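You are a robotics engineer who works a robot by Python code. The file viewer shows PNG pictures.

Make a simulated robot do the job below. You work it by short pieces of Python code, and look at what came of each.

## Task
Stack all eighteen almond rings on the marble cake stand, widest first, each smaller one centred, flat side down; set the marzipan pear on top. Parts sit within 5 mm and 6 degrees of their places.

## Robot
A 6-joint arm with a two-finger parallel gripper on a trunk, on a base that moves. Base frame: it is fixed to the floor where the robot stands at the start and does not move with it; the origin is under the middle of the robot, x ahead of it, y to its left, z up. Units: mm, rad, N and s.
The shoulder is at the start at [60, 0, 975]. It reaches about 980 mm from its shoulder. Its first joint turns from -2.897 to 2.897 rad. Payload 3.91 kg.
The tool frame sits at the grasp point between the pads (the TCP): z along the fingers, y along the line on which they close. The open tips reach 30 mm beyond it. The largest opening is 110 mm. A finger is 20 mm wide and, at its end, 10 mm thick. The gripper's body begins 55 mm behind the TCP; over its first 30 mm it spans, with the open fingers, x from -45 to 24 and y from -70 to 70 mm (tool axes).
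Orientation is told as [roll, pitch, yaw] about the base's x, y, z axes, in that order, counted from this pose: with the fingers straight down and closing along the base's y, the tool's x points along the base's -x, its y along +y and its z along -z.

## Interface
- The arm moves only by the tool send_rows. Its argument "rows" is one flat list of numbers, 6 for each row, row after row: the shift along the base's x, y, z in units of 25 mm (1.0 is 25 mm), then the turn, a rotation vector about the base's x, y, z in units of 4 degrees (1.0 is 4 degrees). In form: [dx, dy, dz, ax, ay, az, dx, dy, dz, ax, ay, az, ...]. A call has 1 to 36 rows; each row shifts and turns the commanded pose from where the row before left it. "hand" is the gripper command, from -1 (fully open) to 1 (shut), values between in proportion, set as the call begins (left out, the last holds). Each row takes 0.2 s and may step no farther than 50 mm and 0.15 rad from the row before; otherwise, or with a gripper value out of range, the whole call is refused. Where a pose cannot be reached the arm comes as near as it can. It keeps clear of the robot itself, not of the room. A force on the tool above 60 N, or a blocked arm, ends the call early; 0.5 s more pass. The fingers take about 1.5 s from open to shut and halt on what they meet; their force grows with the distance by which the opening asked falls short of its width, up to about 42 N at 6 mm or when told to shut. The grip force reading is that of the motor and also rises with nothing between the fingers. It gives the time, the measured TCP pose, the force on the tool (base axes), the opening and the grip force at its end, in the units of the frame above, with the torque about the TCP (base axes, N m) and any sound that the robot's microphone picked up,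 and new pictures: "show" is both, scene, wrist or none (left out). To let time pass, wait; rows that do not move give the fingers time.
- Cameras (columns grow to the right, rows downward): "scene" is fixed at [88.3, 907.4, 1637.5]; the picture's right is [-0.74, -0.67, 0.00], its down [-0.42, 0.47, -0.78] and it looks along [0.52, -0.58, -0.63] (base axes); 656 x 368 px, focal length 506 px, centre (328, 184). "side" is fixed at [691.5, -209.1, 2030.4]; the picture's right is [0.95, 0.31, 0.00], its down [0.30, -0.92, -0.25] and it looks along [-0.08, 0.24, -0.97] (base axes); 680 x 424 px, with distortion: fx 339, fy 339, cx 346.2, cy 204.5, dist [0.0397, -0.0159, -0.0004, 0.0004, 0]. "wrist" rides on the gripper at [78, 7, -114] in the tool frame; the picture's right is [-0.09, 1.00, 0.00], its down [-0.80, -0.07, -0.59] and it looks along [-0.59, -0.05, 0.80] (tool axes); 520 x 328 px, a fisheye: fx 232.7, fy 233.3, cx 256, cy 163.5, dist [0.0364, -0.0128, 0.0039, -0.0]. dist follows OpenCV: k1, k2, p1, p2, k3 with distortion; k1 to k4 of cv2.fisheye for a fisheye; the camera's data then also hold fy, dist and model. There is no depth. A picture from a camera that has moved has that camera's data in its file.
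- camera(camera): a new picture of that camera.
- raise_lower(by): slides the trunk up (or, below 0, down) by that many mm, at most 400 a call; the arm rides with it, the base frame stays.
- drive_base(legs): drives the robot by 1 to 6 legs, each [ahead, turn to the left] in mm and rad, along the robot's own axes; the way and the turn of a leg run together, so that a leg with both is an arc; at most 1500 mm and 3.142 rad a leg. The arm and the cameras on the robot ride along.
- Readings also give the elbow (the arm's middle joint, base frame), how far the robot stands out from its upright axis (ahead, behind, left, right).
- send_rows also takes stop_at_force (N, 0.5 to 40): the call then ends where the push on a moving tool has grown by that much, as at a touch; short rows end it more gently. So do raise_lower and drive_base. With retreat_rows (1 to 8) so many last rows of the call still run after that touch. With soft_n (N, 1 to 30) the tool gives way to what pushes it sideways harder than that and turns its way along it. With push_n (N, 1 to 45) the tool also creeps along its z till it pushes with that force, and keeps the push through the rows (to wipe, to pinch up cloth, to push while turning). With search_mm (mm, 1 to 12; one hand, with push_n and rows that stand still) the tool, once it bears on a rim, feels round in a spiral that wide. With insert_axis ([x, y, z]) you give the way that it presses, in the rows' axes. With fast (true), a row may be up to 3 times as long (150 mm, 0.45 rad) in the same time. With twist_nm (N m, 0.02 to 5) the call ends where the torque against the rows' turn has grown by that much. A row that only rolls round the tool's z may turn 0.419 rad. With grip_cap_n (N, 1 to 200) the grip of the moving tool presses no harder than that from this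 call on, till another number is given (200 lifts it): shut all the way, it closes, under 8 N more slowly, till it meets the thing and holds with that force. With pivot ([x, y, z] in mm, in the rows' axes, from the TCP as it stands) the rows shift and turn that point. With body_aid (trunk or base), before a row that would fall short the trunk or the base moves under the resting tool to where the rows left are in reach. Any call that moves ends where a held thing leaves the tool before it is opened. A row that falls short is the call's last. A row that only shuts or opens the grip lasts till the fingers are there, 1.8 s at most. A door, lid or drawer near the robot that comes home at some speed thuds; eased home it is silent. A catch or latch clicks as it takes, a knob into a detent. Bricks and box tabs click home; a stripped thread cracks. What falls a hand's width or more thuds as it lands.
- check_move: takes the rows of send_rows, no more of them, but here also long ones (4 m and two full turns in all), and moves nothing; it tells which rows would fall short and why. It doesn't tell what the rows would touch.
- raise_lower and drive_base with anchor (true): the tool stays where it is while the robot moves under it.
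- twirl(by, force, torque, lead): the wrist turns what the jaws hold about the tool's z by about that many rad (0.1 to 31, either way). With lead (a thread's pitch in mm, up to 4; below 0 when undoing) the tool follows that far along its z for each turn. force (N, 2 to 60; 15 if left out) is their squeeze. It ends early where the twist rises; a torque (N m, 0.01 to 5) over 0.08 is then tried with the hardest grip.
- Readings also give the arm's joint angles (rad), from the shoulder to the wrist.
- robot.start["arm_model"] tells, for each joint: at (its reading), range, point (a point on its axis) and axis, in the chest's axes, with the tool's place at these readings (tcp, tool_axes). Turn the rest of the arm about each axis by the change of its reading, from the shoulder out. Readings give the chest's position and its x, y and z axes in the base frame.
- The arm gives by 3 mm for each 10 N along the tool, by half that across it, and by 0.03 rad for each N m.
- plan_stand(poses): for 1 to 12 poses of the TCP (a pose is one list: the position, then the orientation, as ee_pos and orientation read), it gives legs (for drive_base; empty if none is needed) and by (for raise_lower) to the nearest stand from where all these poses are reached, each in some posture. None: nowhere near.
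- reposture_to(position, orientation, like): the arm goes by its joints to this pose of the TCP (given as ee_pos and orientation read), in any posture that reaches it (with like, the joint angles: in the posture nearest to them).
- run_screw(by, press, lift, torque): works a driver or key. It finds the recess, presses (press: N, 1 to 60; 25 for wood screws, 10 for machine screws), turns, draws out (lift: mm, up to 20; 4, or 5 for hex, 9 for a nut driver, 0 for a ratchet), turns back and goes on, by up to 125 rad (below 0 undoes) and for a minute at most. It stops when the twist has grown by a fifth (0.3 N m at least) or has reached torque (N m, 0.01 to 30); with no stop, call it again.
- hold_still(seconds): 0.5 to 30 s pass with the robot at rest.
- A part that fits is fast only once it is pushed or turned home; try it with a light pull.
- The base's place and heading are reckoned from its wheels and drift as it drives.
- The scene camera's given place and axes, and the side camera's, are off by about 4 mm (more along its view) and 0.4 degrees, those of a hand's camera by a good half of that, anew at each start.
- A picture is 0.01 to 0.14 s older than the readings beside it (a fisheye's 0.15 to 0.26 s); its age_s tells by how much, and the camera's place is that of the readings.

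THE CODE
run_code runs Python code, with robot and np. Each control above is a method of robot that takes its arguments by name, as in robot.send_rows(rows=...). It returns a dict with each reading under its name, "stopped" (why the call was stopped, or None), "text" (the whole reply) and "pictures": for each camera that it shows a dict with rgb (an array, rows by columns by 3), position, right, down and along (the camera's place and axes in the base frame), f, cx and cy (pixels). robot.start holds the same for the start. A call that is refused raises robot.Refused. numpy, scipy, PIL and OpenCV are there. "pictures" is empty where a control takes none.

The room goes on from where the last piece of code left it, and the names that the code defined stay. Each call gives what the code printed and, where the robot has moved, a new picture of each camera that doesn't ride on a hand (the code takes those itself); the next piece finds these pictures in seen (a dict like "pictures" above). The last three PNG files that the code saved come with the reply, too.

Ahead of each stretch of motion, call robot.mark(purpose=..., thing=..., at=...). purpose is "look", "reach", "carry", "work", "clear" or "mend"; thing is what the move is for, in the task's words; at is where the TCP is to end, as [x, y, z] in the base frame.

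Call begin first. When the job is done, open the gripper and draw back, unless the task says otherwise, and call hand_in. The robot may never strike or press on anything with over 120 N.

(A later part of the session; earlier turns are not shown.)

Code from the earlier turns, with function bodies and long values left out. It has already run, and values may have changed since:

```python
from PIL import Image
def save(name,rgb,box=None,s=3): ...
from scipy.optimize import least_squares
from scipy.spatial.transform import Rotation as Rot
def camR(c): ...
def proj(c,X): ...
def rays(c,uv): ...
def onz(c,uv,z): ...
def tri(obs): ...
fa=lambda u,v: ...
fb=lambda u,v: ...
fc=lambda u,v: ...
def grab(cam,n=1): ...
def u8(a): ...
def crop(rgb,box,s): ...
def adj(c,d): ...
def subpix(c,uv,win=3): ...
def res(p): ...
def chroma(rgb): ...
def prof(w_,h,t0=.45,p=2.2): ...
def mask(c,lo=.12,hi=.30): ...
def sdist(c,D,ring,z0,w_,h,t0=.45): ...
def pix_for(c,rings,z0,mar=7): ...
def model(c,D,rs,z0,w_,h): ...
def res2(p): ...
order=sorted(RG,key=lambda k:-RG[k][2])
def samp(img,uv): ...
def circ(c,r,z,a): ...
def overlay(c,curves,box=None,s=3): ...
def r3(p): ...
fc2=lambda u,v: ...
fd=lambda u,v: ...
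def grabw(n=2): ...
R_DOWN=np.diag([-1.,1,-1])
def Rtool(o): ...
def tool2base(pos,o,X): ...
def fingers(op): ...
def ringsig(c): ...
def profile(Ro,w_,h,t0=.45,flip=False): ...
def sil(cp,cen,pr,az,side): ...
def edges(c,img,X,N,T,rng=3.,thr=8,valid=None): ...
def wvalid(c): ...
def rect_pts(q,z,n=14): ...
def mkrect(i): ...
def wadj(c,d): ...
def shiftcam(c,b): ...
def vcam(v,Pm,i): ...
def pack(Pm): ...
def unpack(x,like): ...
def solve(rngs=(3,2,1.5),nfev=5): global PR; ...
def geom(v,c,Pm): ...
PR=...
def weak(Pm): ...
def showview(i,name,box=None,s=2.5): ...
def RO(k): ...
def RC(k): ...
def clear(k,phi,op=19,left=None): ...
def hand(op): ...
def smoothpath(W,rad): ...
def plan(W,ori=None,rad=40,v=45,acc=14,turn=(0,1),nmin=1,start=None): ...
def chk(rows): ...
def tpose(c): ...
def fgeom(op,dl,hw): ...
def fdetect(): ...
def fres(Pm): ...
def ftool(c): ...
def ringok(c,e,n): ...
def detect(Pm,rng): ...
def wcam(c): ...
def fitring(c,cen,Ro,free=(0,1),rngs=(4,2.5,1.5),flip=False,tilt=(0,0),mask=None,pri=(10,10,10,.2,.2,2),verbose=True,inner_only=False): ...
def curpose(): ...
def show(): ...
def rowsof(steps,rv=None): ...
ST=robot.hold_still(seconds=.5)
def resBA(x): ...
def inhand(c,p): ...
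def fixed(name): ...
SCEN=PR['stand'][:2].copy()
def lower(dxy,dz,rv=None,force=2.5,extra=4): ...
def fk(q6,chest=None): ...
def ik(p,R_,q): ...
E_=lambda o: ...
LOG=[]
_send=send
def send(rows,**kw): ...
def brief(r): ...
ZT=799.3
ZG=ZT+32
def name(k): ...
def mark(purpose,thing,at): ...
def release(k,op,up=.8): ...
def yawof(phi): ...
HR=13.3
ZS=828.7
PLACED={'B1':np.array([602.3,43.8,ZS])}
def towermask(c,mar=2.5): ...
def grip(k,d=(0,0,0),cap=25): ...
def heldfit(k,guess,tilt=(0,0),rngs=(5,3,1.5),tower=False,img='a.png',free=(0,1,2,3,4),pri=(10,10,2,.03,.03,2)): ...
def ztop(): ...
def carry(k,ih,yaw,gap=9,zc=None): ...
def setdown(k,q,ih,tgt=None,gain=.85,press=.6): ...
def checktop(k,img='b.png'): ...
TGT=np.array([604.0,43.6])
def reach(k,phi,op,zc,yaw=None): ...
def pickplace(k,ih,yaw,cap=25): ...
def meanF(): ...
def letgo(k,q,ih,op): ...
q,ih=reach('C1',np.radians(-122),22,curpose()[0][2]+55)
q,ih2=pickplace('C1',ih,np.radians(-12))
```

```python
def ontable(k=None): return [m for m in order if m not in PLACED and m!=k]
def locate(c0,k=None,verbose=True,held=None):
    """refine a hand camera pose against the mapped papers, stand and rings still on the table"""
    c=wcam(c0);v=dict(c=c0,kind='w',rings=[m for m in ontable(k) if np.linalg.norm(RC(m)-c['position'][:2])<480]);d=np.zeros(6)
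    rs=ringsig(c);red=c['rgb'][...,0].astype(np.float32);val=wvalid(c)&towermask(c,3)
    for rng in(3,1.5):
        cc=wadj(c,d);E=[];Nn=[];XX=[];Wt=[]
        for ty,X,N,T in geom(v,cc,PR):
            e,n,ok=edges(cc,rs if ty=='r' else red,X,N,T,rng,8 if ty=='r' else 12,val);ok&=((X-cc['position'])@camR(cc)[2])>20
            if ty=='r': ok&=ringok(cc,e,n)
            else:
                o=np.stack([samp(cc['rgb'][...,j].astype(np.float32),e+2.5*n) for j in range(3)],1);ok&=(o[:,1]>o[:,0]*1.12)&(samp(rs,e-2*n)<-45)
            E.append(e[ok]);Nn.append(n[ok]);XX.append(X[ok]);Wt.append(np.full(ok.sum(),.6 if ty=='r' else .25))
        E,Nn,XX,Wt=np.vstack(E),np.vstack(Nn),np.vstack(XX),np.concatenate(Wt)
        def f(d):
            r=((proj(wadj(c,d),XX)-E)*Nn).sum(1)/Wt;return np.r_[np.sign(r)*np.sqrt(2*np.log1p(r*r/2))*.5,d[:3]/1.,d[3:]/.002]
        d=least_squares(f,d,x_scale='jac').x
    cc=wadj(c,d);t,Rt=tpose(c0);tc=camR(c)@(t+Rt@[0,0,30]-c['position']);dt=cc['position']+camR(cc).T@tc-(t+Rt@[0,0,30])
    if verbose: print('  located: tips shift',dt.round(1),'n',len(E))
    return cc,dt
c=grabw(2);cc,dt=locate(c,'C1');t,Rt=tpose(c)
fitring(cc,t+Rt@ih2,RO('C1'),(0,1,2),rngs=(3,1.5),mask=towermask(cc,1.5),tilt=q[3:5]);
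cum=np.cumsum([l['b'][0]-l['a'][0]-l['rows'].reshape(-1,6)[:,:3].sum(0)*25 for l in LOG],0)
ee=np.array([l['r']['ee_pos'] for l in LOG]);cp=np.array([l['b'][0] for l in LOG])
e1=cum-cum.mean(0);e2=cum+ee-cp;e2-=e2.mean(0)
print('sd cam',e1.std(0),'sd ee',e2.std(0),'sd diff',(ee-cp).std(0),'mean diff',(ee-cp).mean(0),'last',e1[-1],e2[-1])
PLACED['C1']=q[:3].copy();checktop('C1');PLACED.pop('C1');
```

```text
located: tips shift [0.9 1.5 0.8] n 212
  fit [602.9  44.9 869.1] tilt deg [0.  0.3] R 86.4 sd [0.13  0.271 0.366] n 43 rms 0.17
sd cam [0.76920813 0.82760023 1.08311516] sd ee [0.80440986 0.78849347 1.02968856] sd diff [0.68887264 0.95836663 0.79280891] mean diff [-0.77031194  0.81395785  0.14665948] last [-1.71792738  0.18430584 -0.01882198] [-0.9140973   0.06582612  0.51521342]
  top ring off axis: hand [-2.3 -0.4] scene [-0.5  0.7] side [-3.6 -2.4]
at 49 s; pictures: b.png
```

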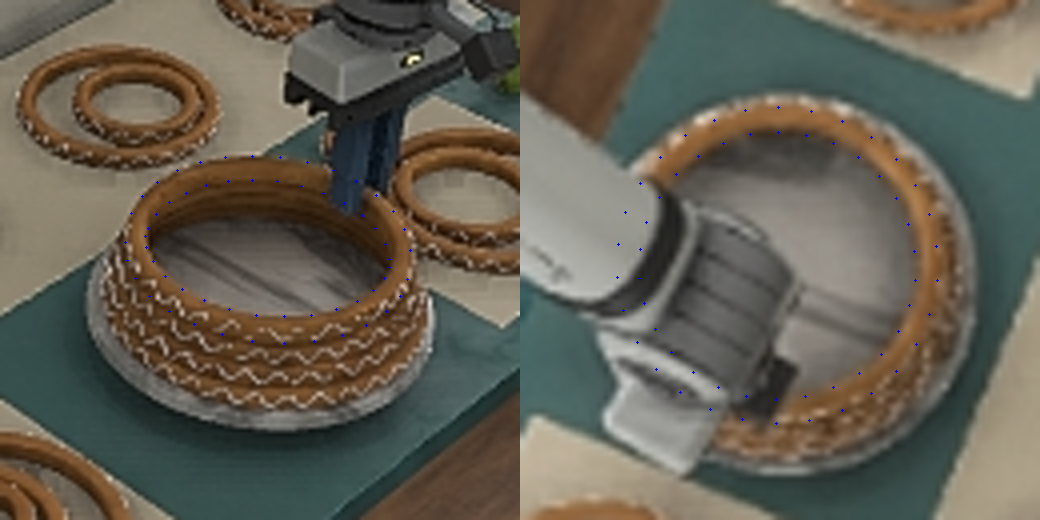

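```python
def box(x0,x1,y0,y1,z0,z1,s=10):
    g=np.stack(np.meshgrid(*[np.linspace(a,b,max(2,int((b-a)/s)+1)) for a,b in((x0,x1),(y0,y1),(z0,z1))],indexing='ij'),-1);m=np.zeros(g.shape[:3],bool);m[[0,-1]]=True;m[:,[0,-1]]=True;m[:,:,[0,-1]]=True;return g[m]
def toolpts(op):
    h=op/2
    return np.vstack([box(-10,10,h,h+10,0,30,5),box(-10,10,-h-10,-h,0,30,5),box(-10,10,h,h+20,-55,0),box(-10,10,-h-20,-h,-55,0),box(-45,24,-75,75,-85,-55),box(-50,45,-75,75,-140,-85,15),box(50,110,-20,35,-150,-95,12),box(-55,55,-60,60,-260,-140,20)])
OBST={'pink':(np.array([739,252.]),26,836),'pear':(np.array([631,-320.]),23,864)}
def sdscene(X,skip=()):
    def ann(c,r0,r1,z0,z1):
        rho=np.hypot(X[:,0]-c[0],X[:,1]-c[1]);a=np.maximum(r0-rho,rho-r1);b=np.maximum(z0-X[:,2],X[:,2]-z1);return np.hypot(np.maximum(a,0),np.maximum(b,0))+np.minimum(np.maximum(a,b),0)
    d={'stand':ann(SCEN,-99,108,780,ZS).min()}
    if PLACED: d['tower']=min(ann(p,RO(k)-12,RO(k),p[2],p[2]+HR).min() for k,p in PLACED.items())
    for m in ontable():
        if m not in skip: d[m]=ann(RC(m),RO(m)-12,RO(m),790,ZT+HR).min()
    for m,(c,r,z) in OBST.items():
        if m not in skip: d[m]=ann(c,-99,r,790,z).min()
    d['wall']=(948+12+.083*X[:,1]-X[:,0]).min()
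    return d
def pathclear(rows,op,held=None,skip=(),ends=(22,22),start=None):
    p,R_=start or curpose();T=toolpts(op)
    if held is not None: T=np.vstack([T,held])
    Ps=[];p0=p.copy()
    for r_ in np.asarray(rows).reshape(-1,6):
        for j in range(3):
            p=p+r_[:3]*25/3;R_=Rot.from_rotvec(r_[3:]*np.radians(4)/3)*R_;Ps.append((p,R_))
    best={}
    for p_,R1 in Ps:
        if np.linalg.norm(p_-p0)<ends[0] and np.linalg.norm((p_-p0)[:2])<2.5 or np.linalg.norm(p_-p)<ends[1] and np.linalg.norm((p_-p)[:2])<2.5: continue
        for m,v in sdscene(p_+T@(R1.as_matrix()@R_DOWN).T,skip).items(): best[m]=min(best.get(m,999),v)
    o=sorted(best.items(),key=lambda a:a[1])[:3];print('  path clearance',[(m,round(float(v),1)) for m,v in o],len(rows),'rows');return o[0][1]
def ringpts(k,ih):
    a=np.linspace(0,2*np.pi,48,endpoint=False);return np.vstack([np.c_[r*np.cos(a),r*np.sin(a),0*a-z]+ih for r in(RO(k),RO(k)-12) for z in(0,HR)])
def leave(p,G,rsafe):
    """last point of the line p->G that is still within rsafe of the tower axis"""
    s_=np.linspace(0,1,100)[:,None];L=p[:2]+(G[:2]-p[:2])*s_;i=np.where(np.linalg.norm(L-SCEN,axis=1)<rsafe)[0];return L[i[-1]] if len(i) else None
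def rtop(): return RO(list(PLACED)[-1])
def reachrows(G,yaw,zend,rise=48):
    p,_=curpose();z1=p[2]+rise;M=leave(p,G,rtop()+45);W=[[p[0],p[1],z1]];d=np.linalg.norm(G-p[:2])
    if M is not None and np.linalg.norm(M-p[:2])>25 and np.linalg.norm(G-M)>40: W.append([*M,z1-6]);d=np.linalg.norm(G-M)
    W+=[[G[0],G[1],max(zend+70,z1-.8*d)],[G[0],G[1],zend+4]]
    rows=plan(W,[0,0,yaw],rad=[26]+[45]*(len(W)-3)+[38],turn=(.1,.8))
    return np.vstack([rows,rowsof([[0,0,-2.5],[0,0,-1.5],[0,0,0],[0,0,0]])])
def reach(k,phi,op,yaw=None):
    cl,G=clear(k,phi,op);print(k,'clearance',round(cl,1),G.round(1));rows=reachrows(G,yawof(phi) if yaw is None else yaw,ZG+1.2)
    ck=chk(rows);assert 'every row' in ck,ck;assert pathclear(rows,op)>4
    mark('reach',name(k),[*G,ZG]);send(rows,hand=hand(op))
    c=grabw(1);q,X=fitring(wcam(c),[*RC(k),ZT],RO(k),(0,1,2));t,Rt=tpose(c);ih=Rt.T@(q[:3]-t);print('  ring in tool',ih.round(1),'wall off',round(abs(ih[1])-RO(k)+6,1))
    assert abs(abs(ih[1])-RO(k)+6)<4 and 30<ih[2]<36
    return q,ih
def carryrows(ih,yaw,gap,rh):
    p,_=curpose();Rt=Rtool([0,0,yaw]);tg=np.r_[TGT,ztop()+gap]-Rt@ih;z1=tg[2]+34
    c0=p[:2]+(curpose()[1].as_matrix()@R_DOWN@ih)[:2];D_=np.linalg.norm(c0-TGT);f=np.clip(1-(rtop()+rh+30)/D_,0,1);M=p[:2]+(tg[:2]-p[:2])*f;d=np.linalg.norm(M-p[:2])
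    W=[[p[0],p[1],max(p[2]+62,z1-8-1.1*d)]]
    if d>25: W.append([*M,z1-4])
    W+=[[tg[0],tg[1],z1+4],tg+[0,0,5]]
    return np.vstack([plan(W,[0,0,yaw],rad=[34]+[45]*(len(W)-3)+[26],v=42,acc=12,turn=(.2,.8)),rowsof([[0,0,-3],[0,0,-2],[0,0,0],[0,0,0]])]),tg
def carry(k,ih,yaw,gap=9):
    rows,tg=carryrows(ih,yaw,gap,RO(k));ck=chk(rows);assert 'every row' in ck,ck
    assert pathclear(rows,ST['opening'],ringpts(k,ih),skip=(k,),ends=(22,8))>5
    mark('carry',name(k),tg-[0,0,gap]);send(rows)
def heldfit(k,guess,tilt=(0,0),rngs=(5,3,1.5),tower=False,img='a.png',free=(0,1,2,3,4),pri=(10,10,2,.03,.03,2)):
    c=grabw(1);cc=wcam(c);t,Rt=tpose(c)
    q,X=fitring(cc,t+Rt@guess,RO(k),free,rngs=rngs,tilt=tilt,mask=towermask(cc,1.5) if tower else None,pri=pri,verbose=False)
    ih=Rt.T@(q[:3]-t)
    if img: Image.fromarray(overlay(cc,[(X,(0,0,255))],(0,0,520,230),2.5)).save(img)
    if tower:
        c2,dt=locate(c,k,verbose=False);q0=q[:3].copy();q[:3]=c2['position']+camR(c2).T@camR(cc)@(q[:3]-cc['position']);print('  map shift',(q[:3]-q0).round(1),end='')
    print('  ring',q[:3].round(1),'tilt',np.degrees(q[3:5]).round(1),'in hand',ih.round(1));return q,ih
q[:3]=[602.9,44.9,869]
letgo('C1',q,ih2,22)
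q,ih=reach('F1',np.radians(-102),22);checktop('C1')
q,ih2=pickplace('F1',ih,np.radians(-12))
```

```text
49.8 F [0.3, -0.1, -0.5] M [0.0, -0.01, 0.01] open 21.6 grip 0.0 []
  tcp [588.8 -36.2 899.9] [ 0.003   0.0025 -0.2095] err [0.1 0.  0.3]
  map shift [0.4 0.8 0.7]  ring [602.5  44.1 868.4] tilt [0. 0.] in hand [ 3.4 80.4 32.5]
F1 clearance 6.6 [595.9 220.7]
  path clearance [('F1', 16.0), ('tower', 16.7), ('F2', 16.7)] 16 rows
53.1 F [-0.4, 0.2, 0.9] M [0.0, -0.02, -0.03] open 21.6 grip 0.0 ['mean force: [0.24, -0.3, 0.15]']
  tcp [597.8 219.8 832.9] [-0.0012 -0.     -0.2103] err [ 1.9 -0.8  0.4]
  fit [611.9 293.5 800.3] tilt deg [0. 0.] R 81.9 sd [0.1   0.118 0.228] n 96 rms 0.32
  ring in tool [ 1.5 75.  32.5] wall off -0.8
  top ring off axis: hand [-1.8  0.2] scene [-0.2  2.1] side [-1.7  1.2]
54.9 F [0.0, -1.1, 0.8] M [-0.07, -0.02, 0.02] open 12.8 grip 24.7 ['mean force: [0.41, -0.27, 0.87]']
  tcp [597.8 219.7 832.6] [-0.0018 -0.0002 -0.2105] err [ 0.1  0.4 -0.4]
  ring [611.2 294.2 800.5] tilt [0.  0.6] in hand [ 2.4 75.8 32. ]
  path clearance [('F2', 14.4), ('tower', 18.6), ('G', 26.4)] 16 rows
58.2 F [0.3, 0.6, -0.6] M [-0.04, 0.01, 0.0] open 12.7 grip 24.1 ['mean force: [0.0, 0.09, -0.86]']
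  tcp [588.4 -30.7 922.5] [-0.003  -0.0004 -0.2072] err [-2.2  0.3 -0.3]
  map shift [ 0.3  0.6 -0.6]  ring [601.8  44.5 889.8] tilt [-0.3  0.4] in hand [ 2.5 75.8 31.9]
59.5 F [0.0, -0.1, -0.1] M [-0.02, -0.01, 0.02] open 12.7 grip 24.1 ['mean force: [-0.36, -0.09, -0.56]']
  tcp [592.8 -32.4 914.5] [-0.0024  0.0015 -0.2089] err [ 2.5 -0.9  0.6]
  map shift [-1.9  1.8  0.1]  ring [604.   44.1 882.7] tilt [-0.3  0.5] in hand [ 2.5 75.8 31.7]
  off axis [-0.2  0.2] off ring below [1.5 0. ] z exp 881.8
at 60 s; pictures: scene, side, b.png, a.png
```

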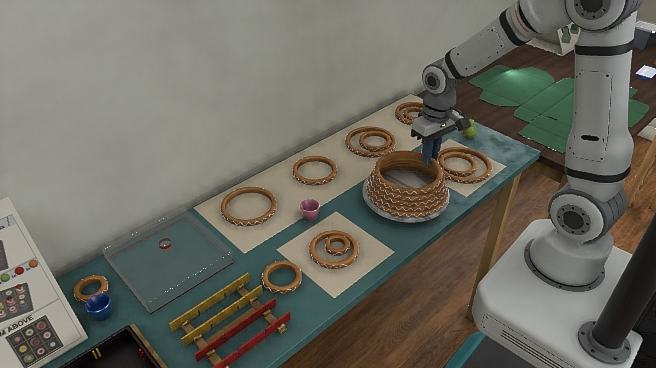

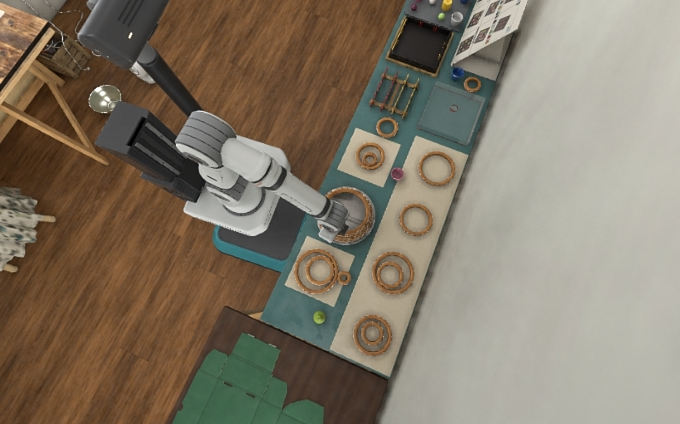

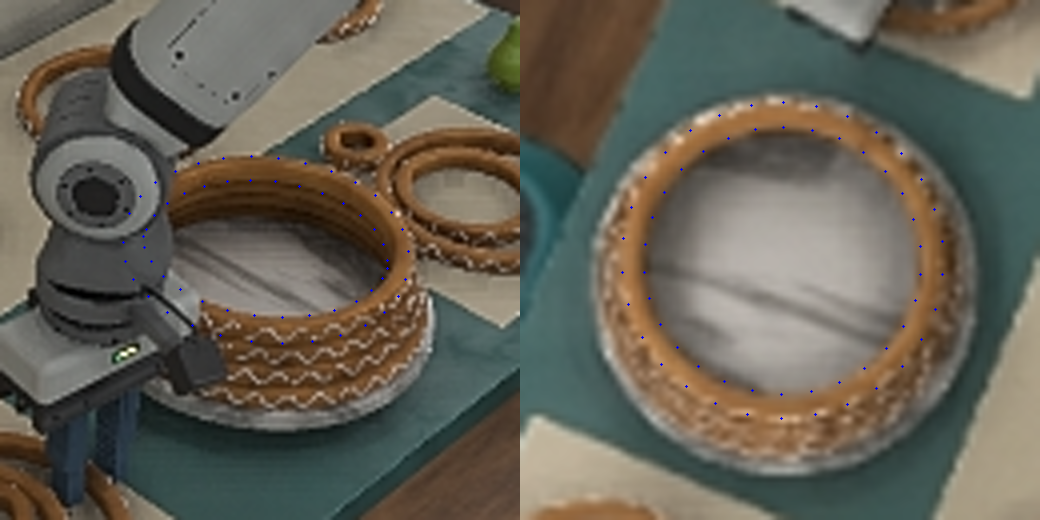

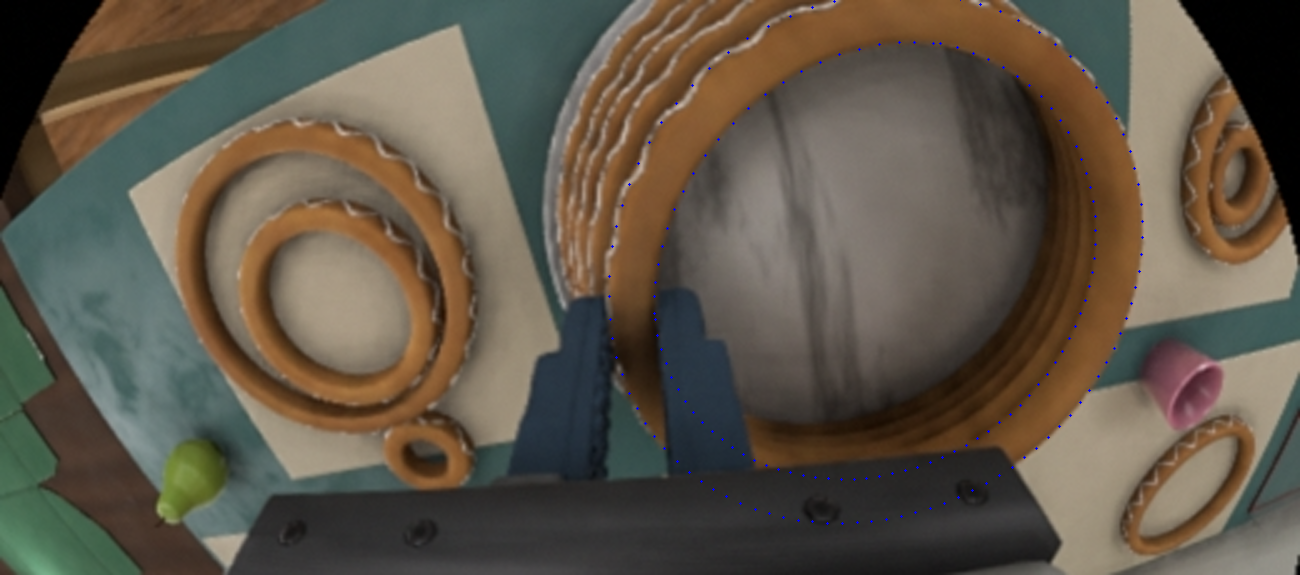

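```python
setdown.__defaults__=(None,.9,1.2)
letgo('F1',q,ih2,24)
q,ih=reach('E1',np.radians(-102),24);checktop('F1')
q,ih2=pickplace('E1',ih,np.radians(-6))
```

```text
60.3 F [-0.6, 0.4, -1.4] M [0.02, -0.02, -0.01] open 23.8 grip 0.1 []
  tcp [591.2 -32.7 914.7] [-0.0019 -0.0008 -0.2085] err [-1.6 -0.4  0.7]
  map shift [-0.9  1.3 -1.4]  ring [604.4  43.9 881.8] tilt [0. 0.] in hand [ 1.8 76.7 31.3]
E1 clearance 7.8 [ 554.2 -247. ]
  path clearance [('E1', 15.7), ('E2', 16.6), ('tower', 17.1)] 15 rows
63.4 F [-0.2, -0.1, -0.4] M [0.01, 0.01, 0.01] open 23.8 grip 0.1 ['mean force: [0.12, 0.2, 0.32]']
  tcp [ 555.4 -246.9  829.7] [ 0.0024  0.0002 -0.2077] err [ 1.2  0.1 -2.8]
  fit [ 569.6 -178.4  799.7] tilt deg [0. 0.] R 77.3 sd [0.1   0.11  0.221] n 103 rms 0.36
  ring in tool [ 0.2 69.8 30.1] wall off -1.5
  top ring off axis: hand [0.1 0.1] scene [1.1 1.7] side [ 0.6 -0. ]
64.6 F [-0.7, 0.9, 0.8] M [0.0, -0.01, 0.02] open 11.8 grip 24.2 ['mean force: [0.16, 0.16, 0.49]']
  tcp [ 554.8 -247.9  830.2] [ 0.0011 -0.0013 -0.2082] err [-0.4  0.  -0.5]
  ring [ 575.  -179.8  799.5] tilt [0.1 0.6] in hand [-5.6 70.7 30.8]
  path clearance [('S', 12.4), ('E2', 13.2), ('tower', 18.6)] 16 rows
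67.9 F [-0.1, 0.2, -0.9] M [-0.02, -0.01, -0.02] open 11.7 grip 24.1 ['mean force: [-0.06, 0.17, -0.99]']
  tcp [591.3 -27.1 938.3] [-0.0012  0.0042 -0.107 ] err [ 0.3 -0.9  3.4]
  map shift [-1.1  2.1 -1.1]  ring [603.4  44.6 906.1] tilt [-0.2  0.7] in hand [-5.9 70.6 31. ]
69.2 F [-0.2, -0.9, 1.7] M [-0.03, -0.05, 0.05] open 11.7 grip 24.0 ['mean force: [-0.53, -0.18, 0.53]']
  tcp [591.6 -27.7 925.7] [ 0.0018  0.0028 -0.1069] err [-0.2  0.2 -0.4]
  map shift [-0.6  1.8  0.1]  ring [604.1  43.7 895.2] tilt [-0.1  0.6] in hand [-5.7 70.6 30.6]
  off axis [-0.1 -0.1] off ring below [-0.2 -0.2] z exp 895.1
at 69 s; pictures: scene, side, b.png, a.png
```

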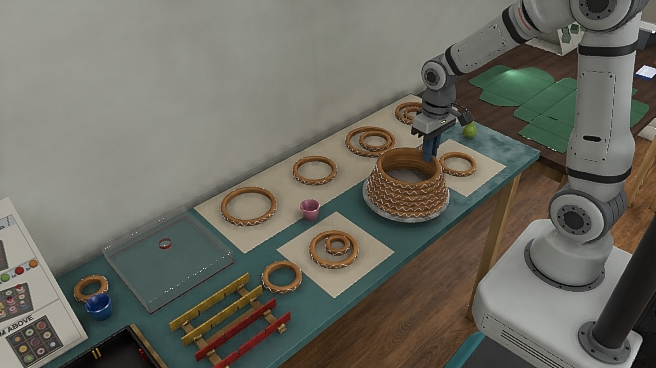

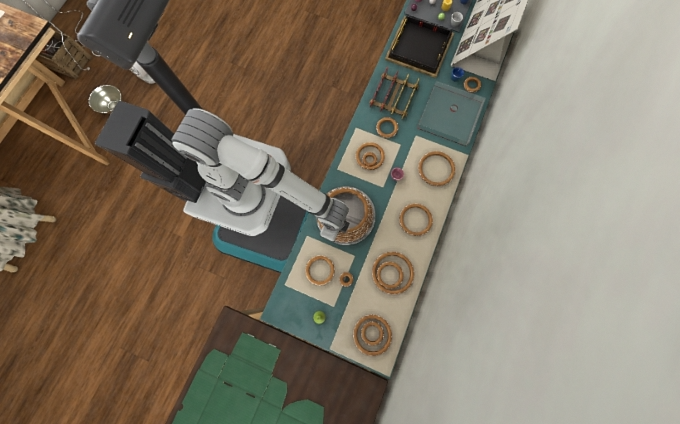

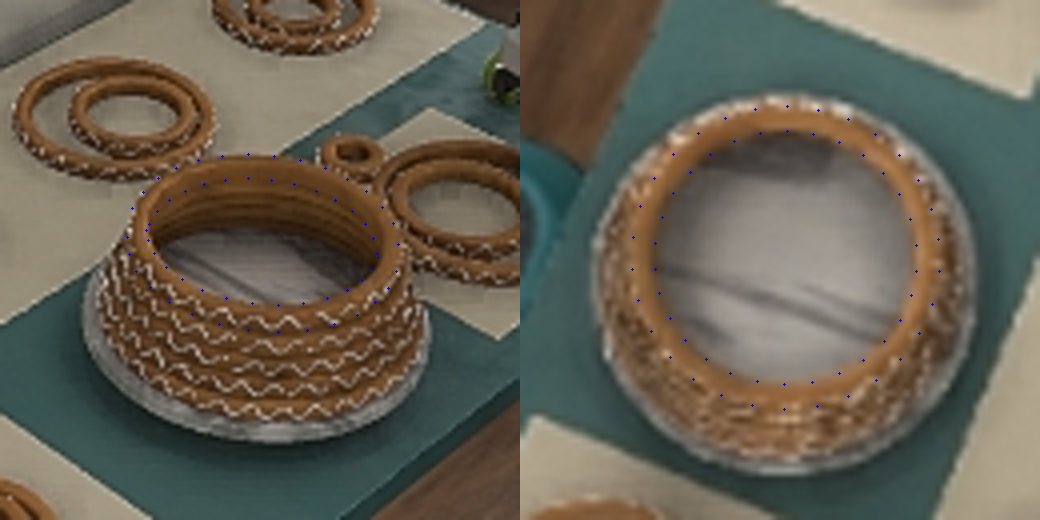

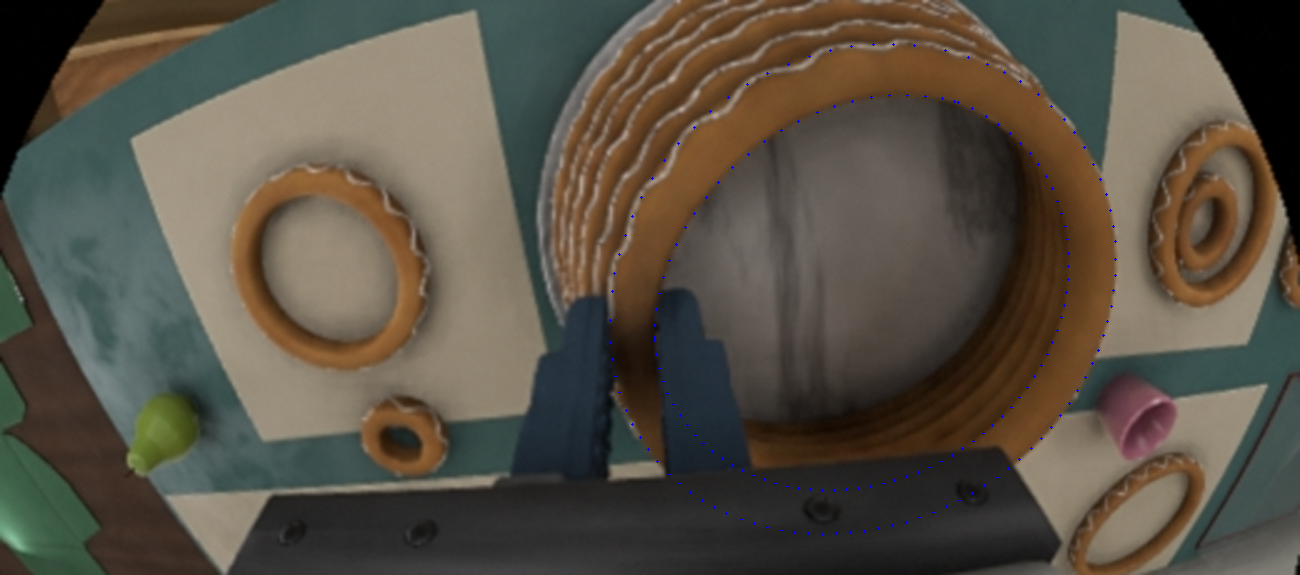

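```python
def measpose():
    c=robot.camera(camera='wrist')['pictures']['wrist'];p,Rt=tpose(c);return p,Rot.from_matrix(Rt@R_DOWN)
def curpose():
    """commanded pose, tracked through the rows and tied to the mean of the noisy readings"""
    if not LOG: return measpose()
    ps=[];Rs=[];dp=np.zeros(3);dR=Rot.identity()
    for l in LOG[::-1][:25]:
        ps.append(l['b'][0]+dp);Rs.append(dR*l['b'][1])
        if l['r']['stopped'] or l['kw'].get('stop_at_force'): break
        rr=l['rows'].reshape(-1,6);dp=dp+rr[:,:3].sum(0)*25;Q_=Rot.identity()
        for r_ in rr: Q_=Rot.from_rotvec(r_[3:]*np.radians(4))*Q_
        dR=dR*Q_
    return np.mean(ps,0),Rot.concatenate(Rs).mean()
def send(rows,**kw):
    a=curpose();q0=ST['joint angles'];r=_send(rows,**kw);b=measpose();LOG.append(dict(rows=np.array(rows),kw=kw,a=a,b=b,q0=q0,r={k:v for k,v in r.items() if k!='pictures'}))
    print('  tcp',b[0].round(1),b[1].as_euler('xyz').round(3),'err',(b[0]-a[0]-np.asarray(rows).reshape(-1,6)[:,:3].sum(0)*25).round(1))
    assert r['stopped'] is None or kw.get('stop_at_force'),r['stopped']
    return r
def refresh(ks,wide=True):
    cs,cd=fixed('scene'),fixed('side')
    for k in ks:
        o=[fitring(c,[*RC(k),ZT],RO(k),(0,1),rngs=(3,2,1.5),verbose=False,flip=k=='H')[0][:2] for c in(cs,cd)];d=np.array(o)-RC(k);print('  ',k,'moved',d.round(1).tolist())
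        if np.linalg.norm(d[0]-d[1])<2.5 and np.linalg.norm(d.mean(0))>1.2: j=order.index(k);PR['rings'][2*j:2*j+2]+=d.mean(0)
print(curpose()[0],measpose()[0])
refresh(ontable('E1'))
def letgo(k,q,ih,op):
    fz=meanF()[2];release(k,op,up=float(np.clip((fz-1.2)*.3,-.7,1.5))+max(0,31.5-ih[2]));q2,_=heldfit(k,ih,tower=True,rngs=(3,1.5),img=None,free=(0,1,2));PLACED[k]=np.r_[q2[:2],(q2[2]+ztop())/2]
```

```text
[591.5271042  -26.34133089 924.64942706] [591.59355532 -27.74187221 925.67041067]
   B2 moved [[-0.4, 0.7], [-0.1, 0.0]]
   D2 moved [[-0.6, 0.3], [0.0, 0.3]]
   A2 moved [[-2.3, 2.0], [-1.7, 1.0]]
   C2 moved [[-7.1, 3.1], [-6.6, 3.0]]
   F2 moved [[0.2, -0.2], [0.1, -0.4]]
   E2 moved [[-0.3, 0.3], [-0.2, 0.4]]
   B3 moved [[-0.7, 0.5], [-0.1, -0.0]]
   G moved [[0.1, -0.6], [1.0, 1.2]]
   A3 moved [[-1.8, 0.3], [-0.3, -0.2]]
   H moved [[-1.1, 0.2], [3.2, -2.8]]
   F3 moved [[-0.5, -1.0], [0.1, -0.1]]
   S moved [[3.0, 12.5], [8.6, -1.2]]
at 69 s; pictures: none, as the robot has not moved
```

```python
PR['rings'][34:36]+=[8,-1]
letgo('E1',q,ih2,24)
q,ih=reach('B2',np.radians(85),24);checktop('E1');refresh(['S'])
q,ih2=pickplace('B2',ih,0)
```

```text
70.0 F [0.0, -0.1, 0.3] M [0.01, 0.0, 0.0] open 23.7 grip 0.1 []
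  tcp [590.2 -26.7 925.7] [ 0.003  0.002 -0.106] err [-1.3 -0.4  0.4]
  map shift [-0.4  0.8 -0.2]  ring [603.4  44.4 894.9] tilt [0. 0.] in hand [-6.1 71.2 30.8]
B2 clearance 10.4 [833.8 -31.3]
  path clearance [('tower', 10.7), ('B2', 17.7), ('B3', 19.7)] 15 rows
73.1 F [0.0, 0.9, -0.2] M [0.03, 0.01, -0.01] open 23.7 grip 0.1 ['mean force: [0.15, 0.29, -0.08]']
  tcp [832.5 -32.1 832.3] [ 0.    -0.    -0.087] err [-1.3 -0.8 -0.2]
  fit [826.9 -98.5 799.4] tilt deg [0. 0.] R 72.8 sd [0.123 0.147 0.257] n 77 rms 0.3
  ring in tool [ -0.2 -66.7  32.9] wall off -0.1
  top ring off axis: hand [-0.9  0.5] scene [-2.2 -0.2] side [-0.5  1.5]
   S moved [[1.1, -0.3], [1.2, -0.5]]
74.9 F [0.3, -0.2, 0.6] M [0.03, -0.02, -0.01] open 12.4 grip 24.3 ['mean force: [-0.2, -0.26, 0.74]']
  tcp [834.6 -30.2 831.5] [ 0.003 -0.    -0.089] err [ 0.9  1.  -0.6]
  ring [824.4 -95.7 798.6] tilt [0.1 0.3] in hand [  4.3 -66.3  32.7]
  path clearance [('B3', 11.8), ('tower', 18.5), ('wall', 55.3)] 17 rows
78.4 F [1.3, -0.1, -0.6] M [0.02, 0.03, 0.0] open 12.4 grip 23.8 ['mean force: [-0.49, 0.08, -0.78]']
  tcp [607.  108.1 951.4] [-0.001 -0.002  0.003] err [-1.3 -1.8  1.5]
  map shift [-1.3  1.  -1.3]  ring [601.5  42.8 917.4] tilt [-0.1  0.1] in hand [  4.4 -66.3  32.8]
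79.7 F [-0.4, -0.7, 2.9] M [0.01, 0.01, 0.01] open 12.4 grip 24.1 ['mean force: [-0.37, -0.41, 1.95]']
  tcp [609.2 110.7 940.9] [-0.001 -0.001  0.004] err [-1.3  0.1  1.2]
  map shift [-0.1  0.6 -0.1]  ring [605.2  44.9 907.9] tilt [-0.1 -0.2] in hand [  4.2 -66.3  33. ]
  off axis [0.9 1. ] off ring below [1.7 0.5] z exp 908.3
at 80 s; pictures: scene, side, b.png, a.png
```

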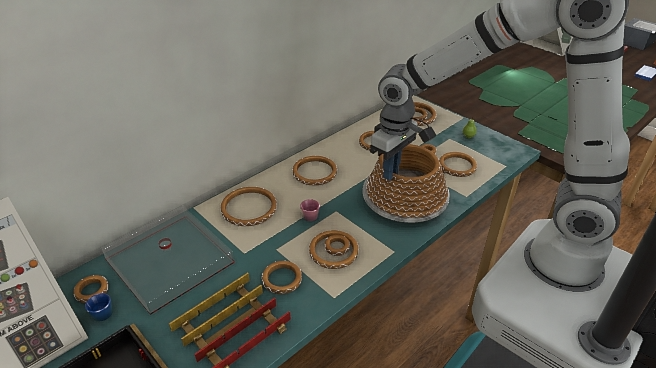

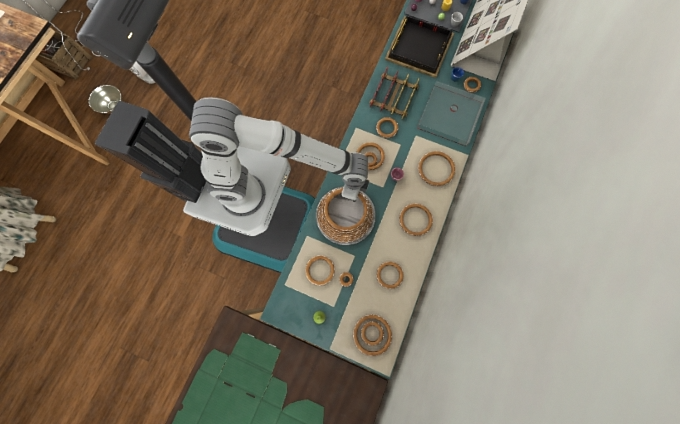

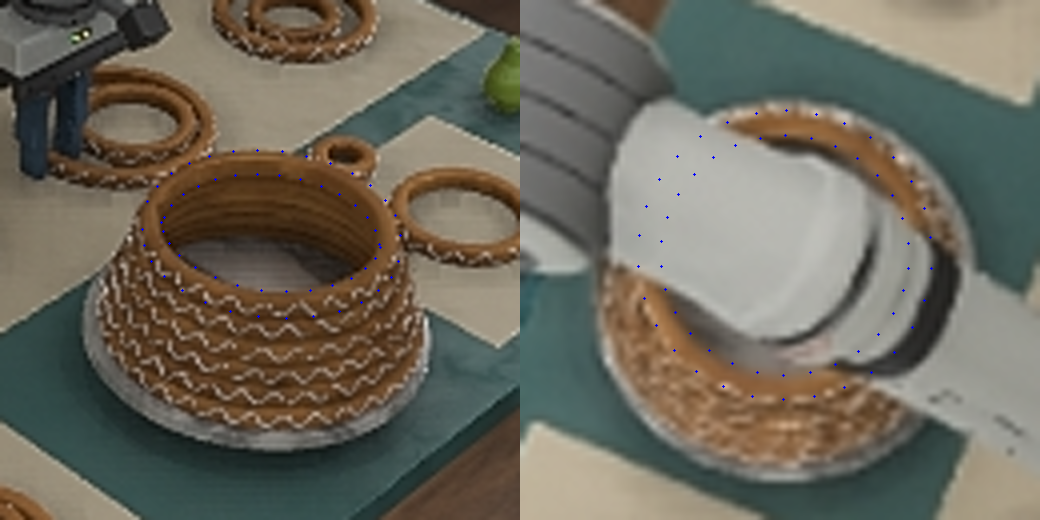

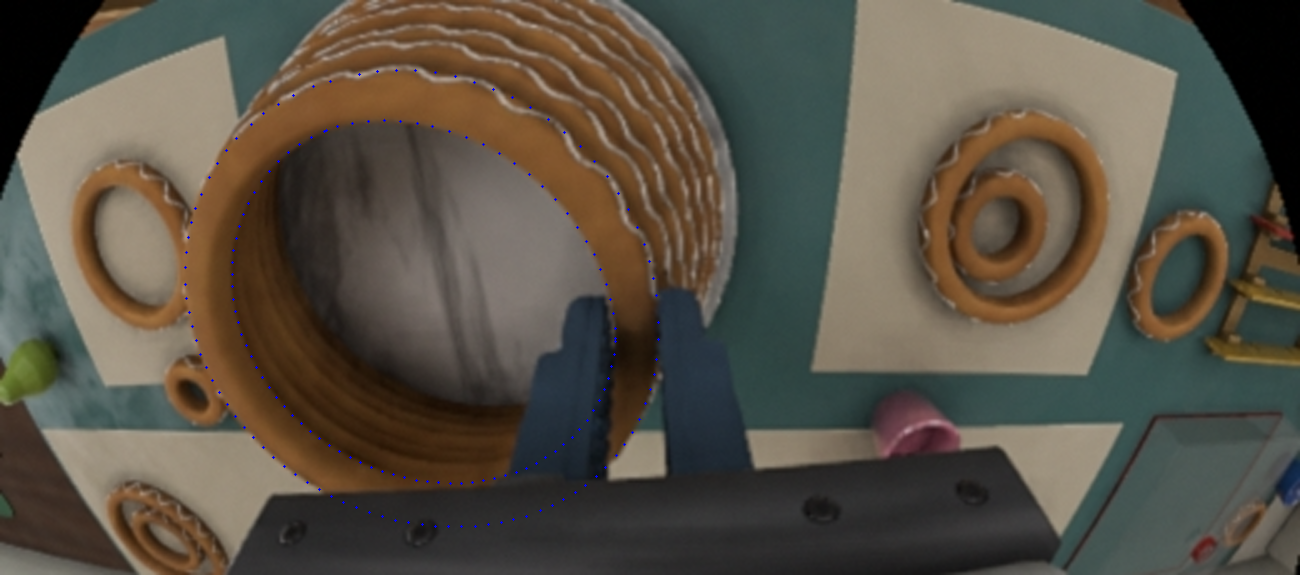

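```python
reachrows.__defaults__=(54,)
letgo('B2',q,ih2,26)
q,ih=reach('D2',np.radians(-90),26);checktop('B2');refresh(['A2','A3','B3'])
q,ih2=pickplace('D2',ih,np.radians(6))
for a in(-105,-90,-75,-60): print(a,clear('A2',np.radians(a),21))
```

```text
80.5 F [0.3, 0.0, -0.6] M [0.02, -0.01, -0.02] open 26.5 grip 0.0 []
  tcp [610.  110.8 939.4] [-0.001  0.001  0.004] err [-0.5  0.3 -0.6]
  map shift [-0.5  0.6 -0. ]  ring [605.2  44.8 907.7] tilt [0. 0.] in hand [  4.6 -66.4  31.7]
D2 clearance 73.2 [875.6 268.9]
  path clearance [('D2', 17.1), ('tower', 18.5), ('wall', 46.8)] 17 rows
84.0 F [-0.3, -0.2, -0.6] M [-0.01, 0.02, 0.01] open 26.5 grip 0.1 ['mean force: [0.27, 0.2, 0.29]']
  tcp [875.6 268.2 832.2] [-0.002 -0.     0.003] err [-0.  -0.7 -0.3]
  fit [876.6 329.  799.7] tilt deg [0. 0.] R 68.3 sd [0.099 0.108 0.196] n 122 rms 0.33
  ring in tool [-1.2 60.9 32.3] wall off -1.4
  top ring off axis: hand [0.9 1. ] scene [1.8 0.9] side [1.7 0.5]
   A2 moved [[0.0, 0.0], [0.3, -0.5]]
   A3 moved [[0.0, 0.0], [-0.3, -0.2]]
   B3 moved [[-0.7, 0.7], [-0.3, 0.5]]
85.1 F [-0.3, -0.1, -0.9] M [-0.04, -0.05, -0.03] open 13.4 grip 25.3 ['mean force: [0.16, 0.02, 0.37]']
  tcp [875.5 268.9 833.4] [-0.002 -0.001  0.004] err [-0.1  1.   0.6]
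  ring [877.9 331.1 800.8] tilt [-0.   0.5] in hand [-2.6 62.3 32.5]
  path clearance [('tower', 18.8), ('wall', 40.7), ('pink', 51.7)] 19 rows
89.0 F [-0.2, 0.2, 0.0] M [-0.06, 0.02, 0.0] open 13.3 grip 24.9 ['mean force: [-0.28, -0.14, -0.57]']
  tcp [607.3 -17.4 964.4] [-0.001 -0.006  0.107] err [-0.6  1.2  1.5]
  map shift [-0.4  0.3 -0.8]  ring [603.4  44.9 931.3] tilt [-0.3  0.2] in hand [-3.  62.1 32.3]
90.3 F [-0.9, 1.2, 2.0] M [-0.03, 0.06, -0.02] open 13.3 grip 25.0 ['mean force: [0.7, 0.58, 2.59]']
  tcp [607.6 -20.9 953.7] [-0.001 -0.003  0.105] err [-0.8 -1.2  1.9]
  map shift [-0.2  2.4  0.2]  ring [603.9  43.5 921.4] tilt [-0.3  0.5] in hand [-3.  62.1 32.4]
  off axis [-0.3 -0.3] off ring below [-1.3 -1.3] z exp 921.3
-105 (np.float64(3.8158202490266344), array([ 805.40839877, -371.32584783]))
-90 (np.float64(4.191601562662219), array([ 820.24769571, -373.27947833]))
-75 (np.float64(4.325253302795408), array([ 835.08699266, -371.32584783]))
-60 (np.float64(4.210038525476575), array([ 848.91501604, -365.598093  ]))
at 90 s; pictures: scene, side, b.png, a.png
```

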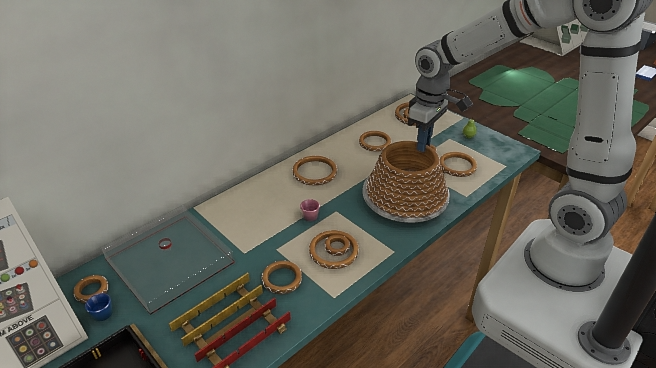

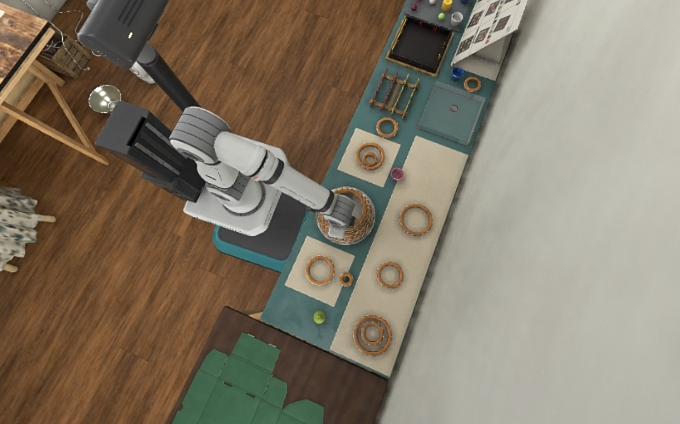

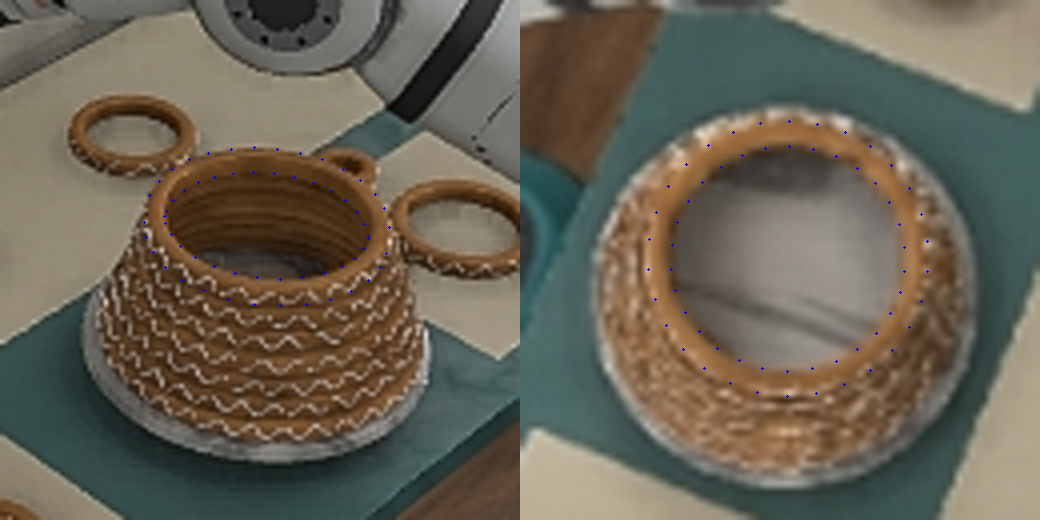

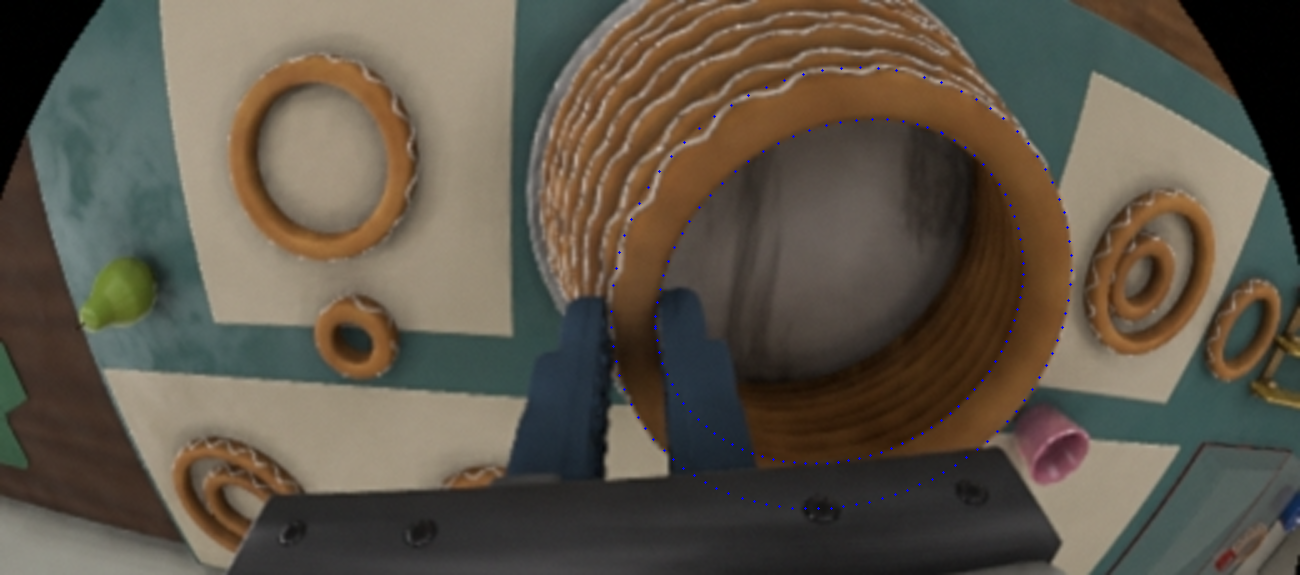

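```python
letgo('D2',q,ih2,21)
PR['rings'][2*order.index('A2')+1]-=.6
q,ih=reach('A2',np.radians(-86),21);checktop('D2')
q,ih2=pickplace('A2',ih,0)
```

```text
91.3 F [0.3, 0.7, -0.3] M [-0.03, -0.02, -0.01] open 21.1 grip 0.2 []
  tcp [607.5 -19.2 952.6] [ 0.002 -0.002  0.105] err [-0.8  0.6  0.3]
  map shift [-0.6 -0.1  0.4]  ring [604.2  43.7 921.1] tilt [0. 0.] in hand [-3.9 62.8 31.9]
A2 clearance 4.8 [ 824.2 -373.7]
  path clearance [('tower', 10.7), ('A2', 17.1), ('A3', 17.4)] 19 rows
95.2 F [-0.3, -1.1, 0.0] M [0.01, -0.03, 0.05] open 21.1 grip 0.0 ['mean force: [-0.37, -0.16, -0.3]']
  tcp [ 824.1 -375.1  830.7] [ 0.006 -0.003  0.069] err [-0.2 -1.4 -1.8]
  fit [ 820.  -317.8  799.6] tilt deg [0. 0.] R 63.7 sd [0.105 0.105 0.202] n 115 rms 0.35
  ring in tool [ 0.2 57.2 31.4] wall off -0.5
  top ring off axis: hand [-0.1 -0.2] scene [0.2 0.6] side [ 0.5 -0.5]
96.3 F [-0.4, -0.3, 1.4] M [-0.04, -0.01, -0.04] open 11.5 grip 22.6 ['mean force: [-0.05, -0.07, 0.19]']
  tcp [ 824.  -375.   832.7] [ 0.007 -0.002  0.07 ] err [-0.2 -0.9 -0.8]
  ring [ 825.  -317.7  800.1] tilt [0.2 0.8] in hand [-4.9 56.9 33. ]
  path clearance [('A3', 15.7), ('tower', 18.7), ('wall', 41.0)] 20 rows
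100.4 F [0.3, 0.2, -1.1] M [-0.01, 0.02, 0.02] open 11.1 grip 21.8 ['mean force: [-0.05, -0.12, 0.02]']
  tcp [599.4 -11.4 976.2] [ 0.002  0.    -0.001] err [ 0.3  1.9 -0.4]
  map shift [-1.   0.2 -1. ]  ring [602.9  45.4 942.7] tilt [-0.1  0.8] in hand [-4.5 56.5 32.6]
101.7 F [-0.3, -0.2, 1.1] M [0.1, -0.06, 0.01] open 11.1 grip 21.8 ['mean force: [0.09, -0.16, 0.86]']
  tcp [601.9 -15.4 966.9] [ 0.004 -0.003 -0.002] err [ 1.9 -0.4 -0.3]
  map shift [-1.9  1.9  0.3]  ring [604.2  43.4 935.2] tilt [-0.5  0.3] in hand [-4.1 56.6 32.3]
  off axis [-0.1 -0.5] off ring below [ 0.  -0.3] z exp 934.5
at 102 s; pictures: scene, side, b.png, a.png
```

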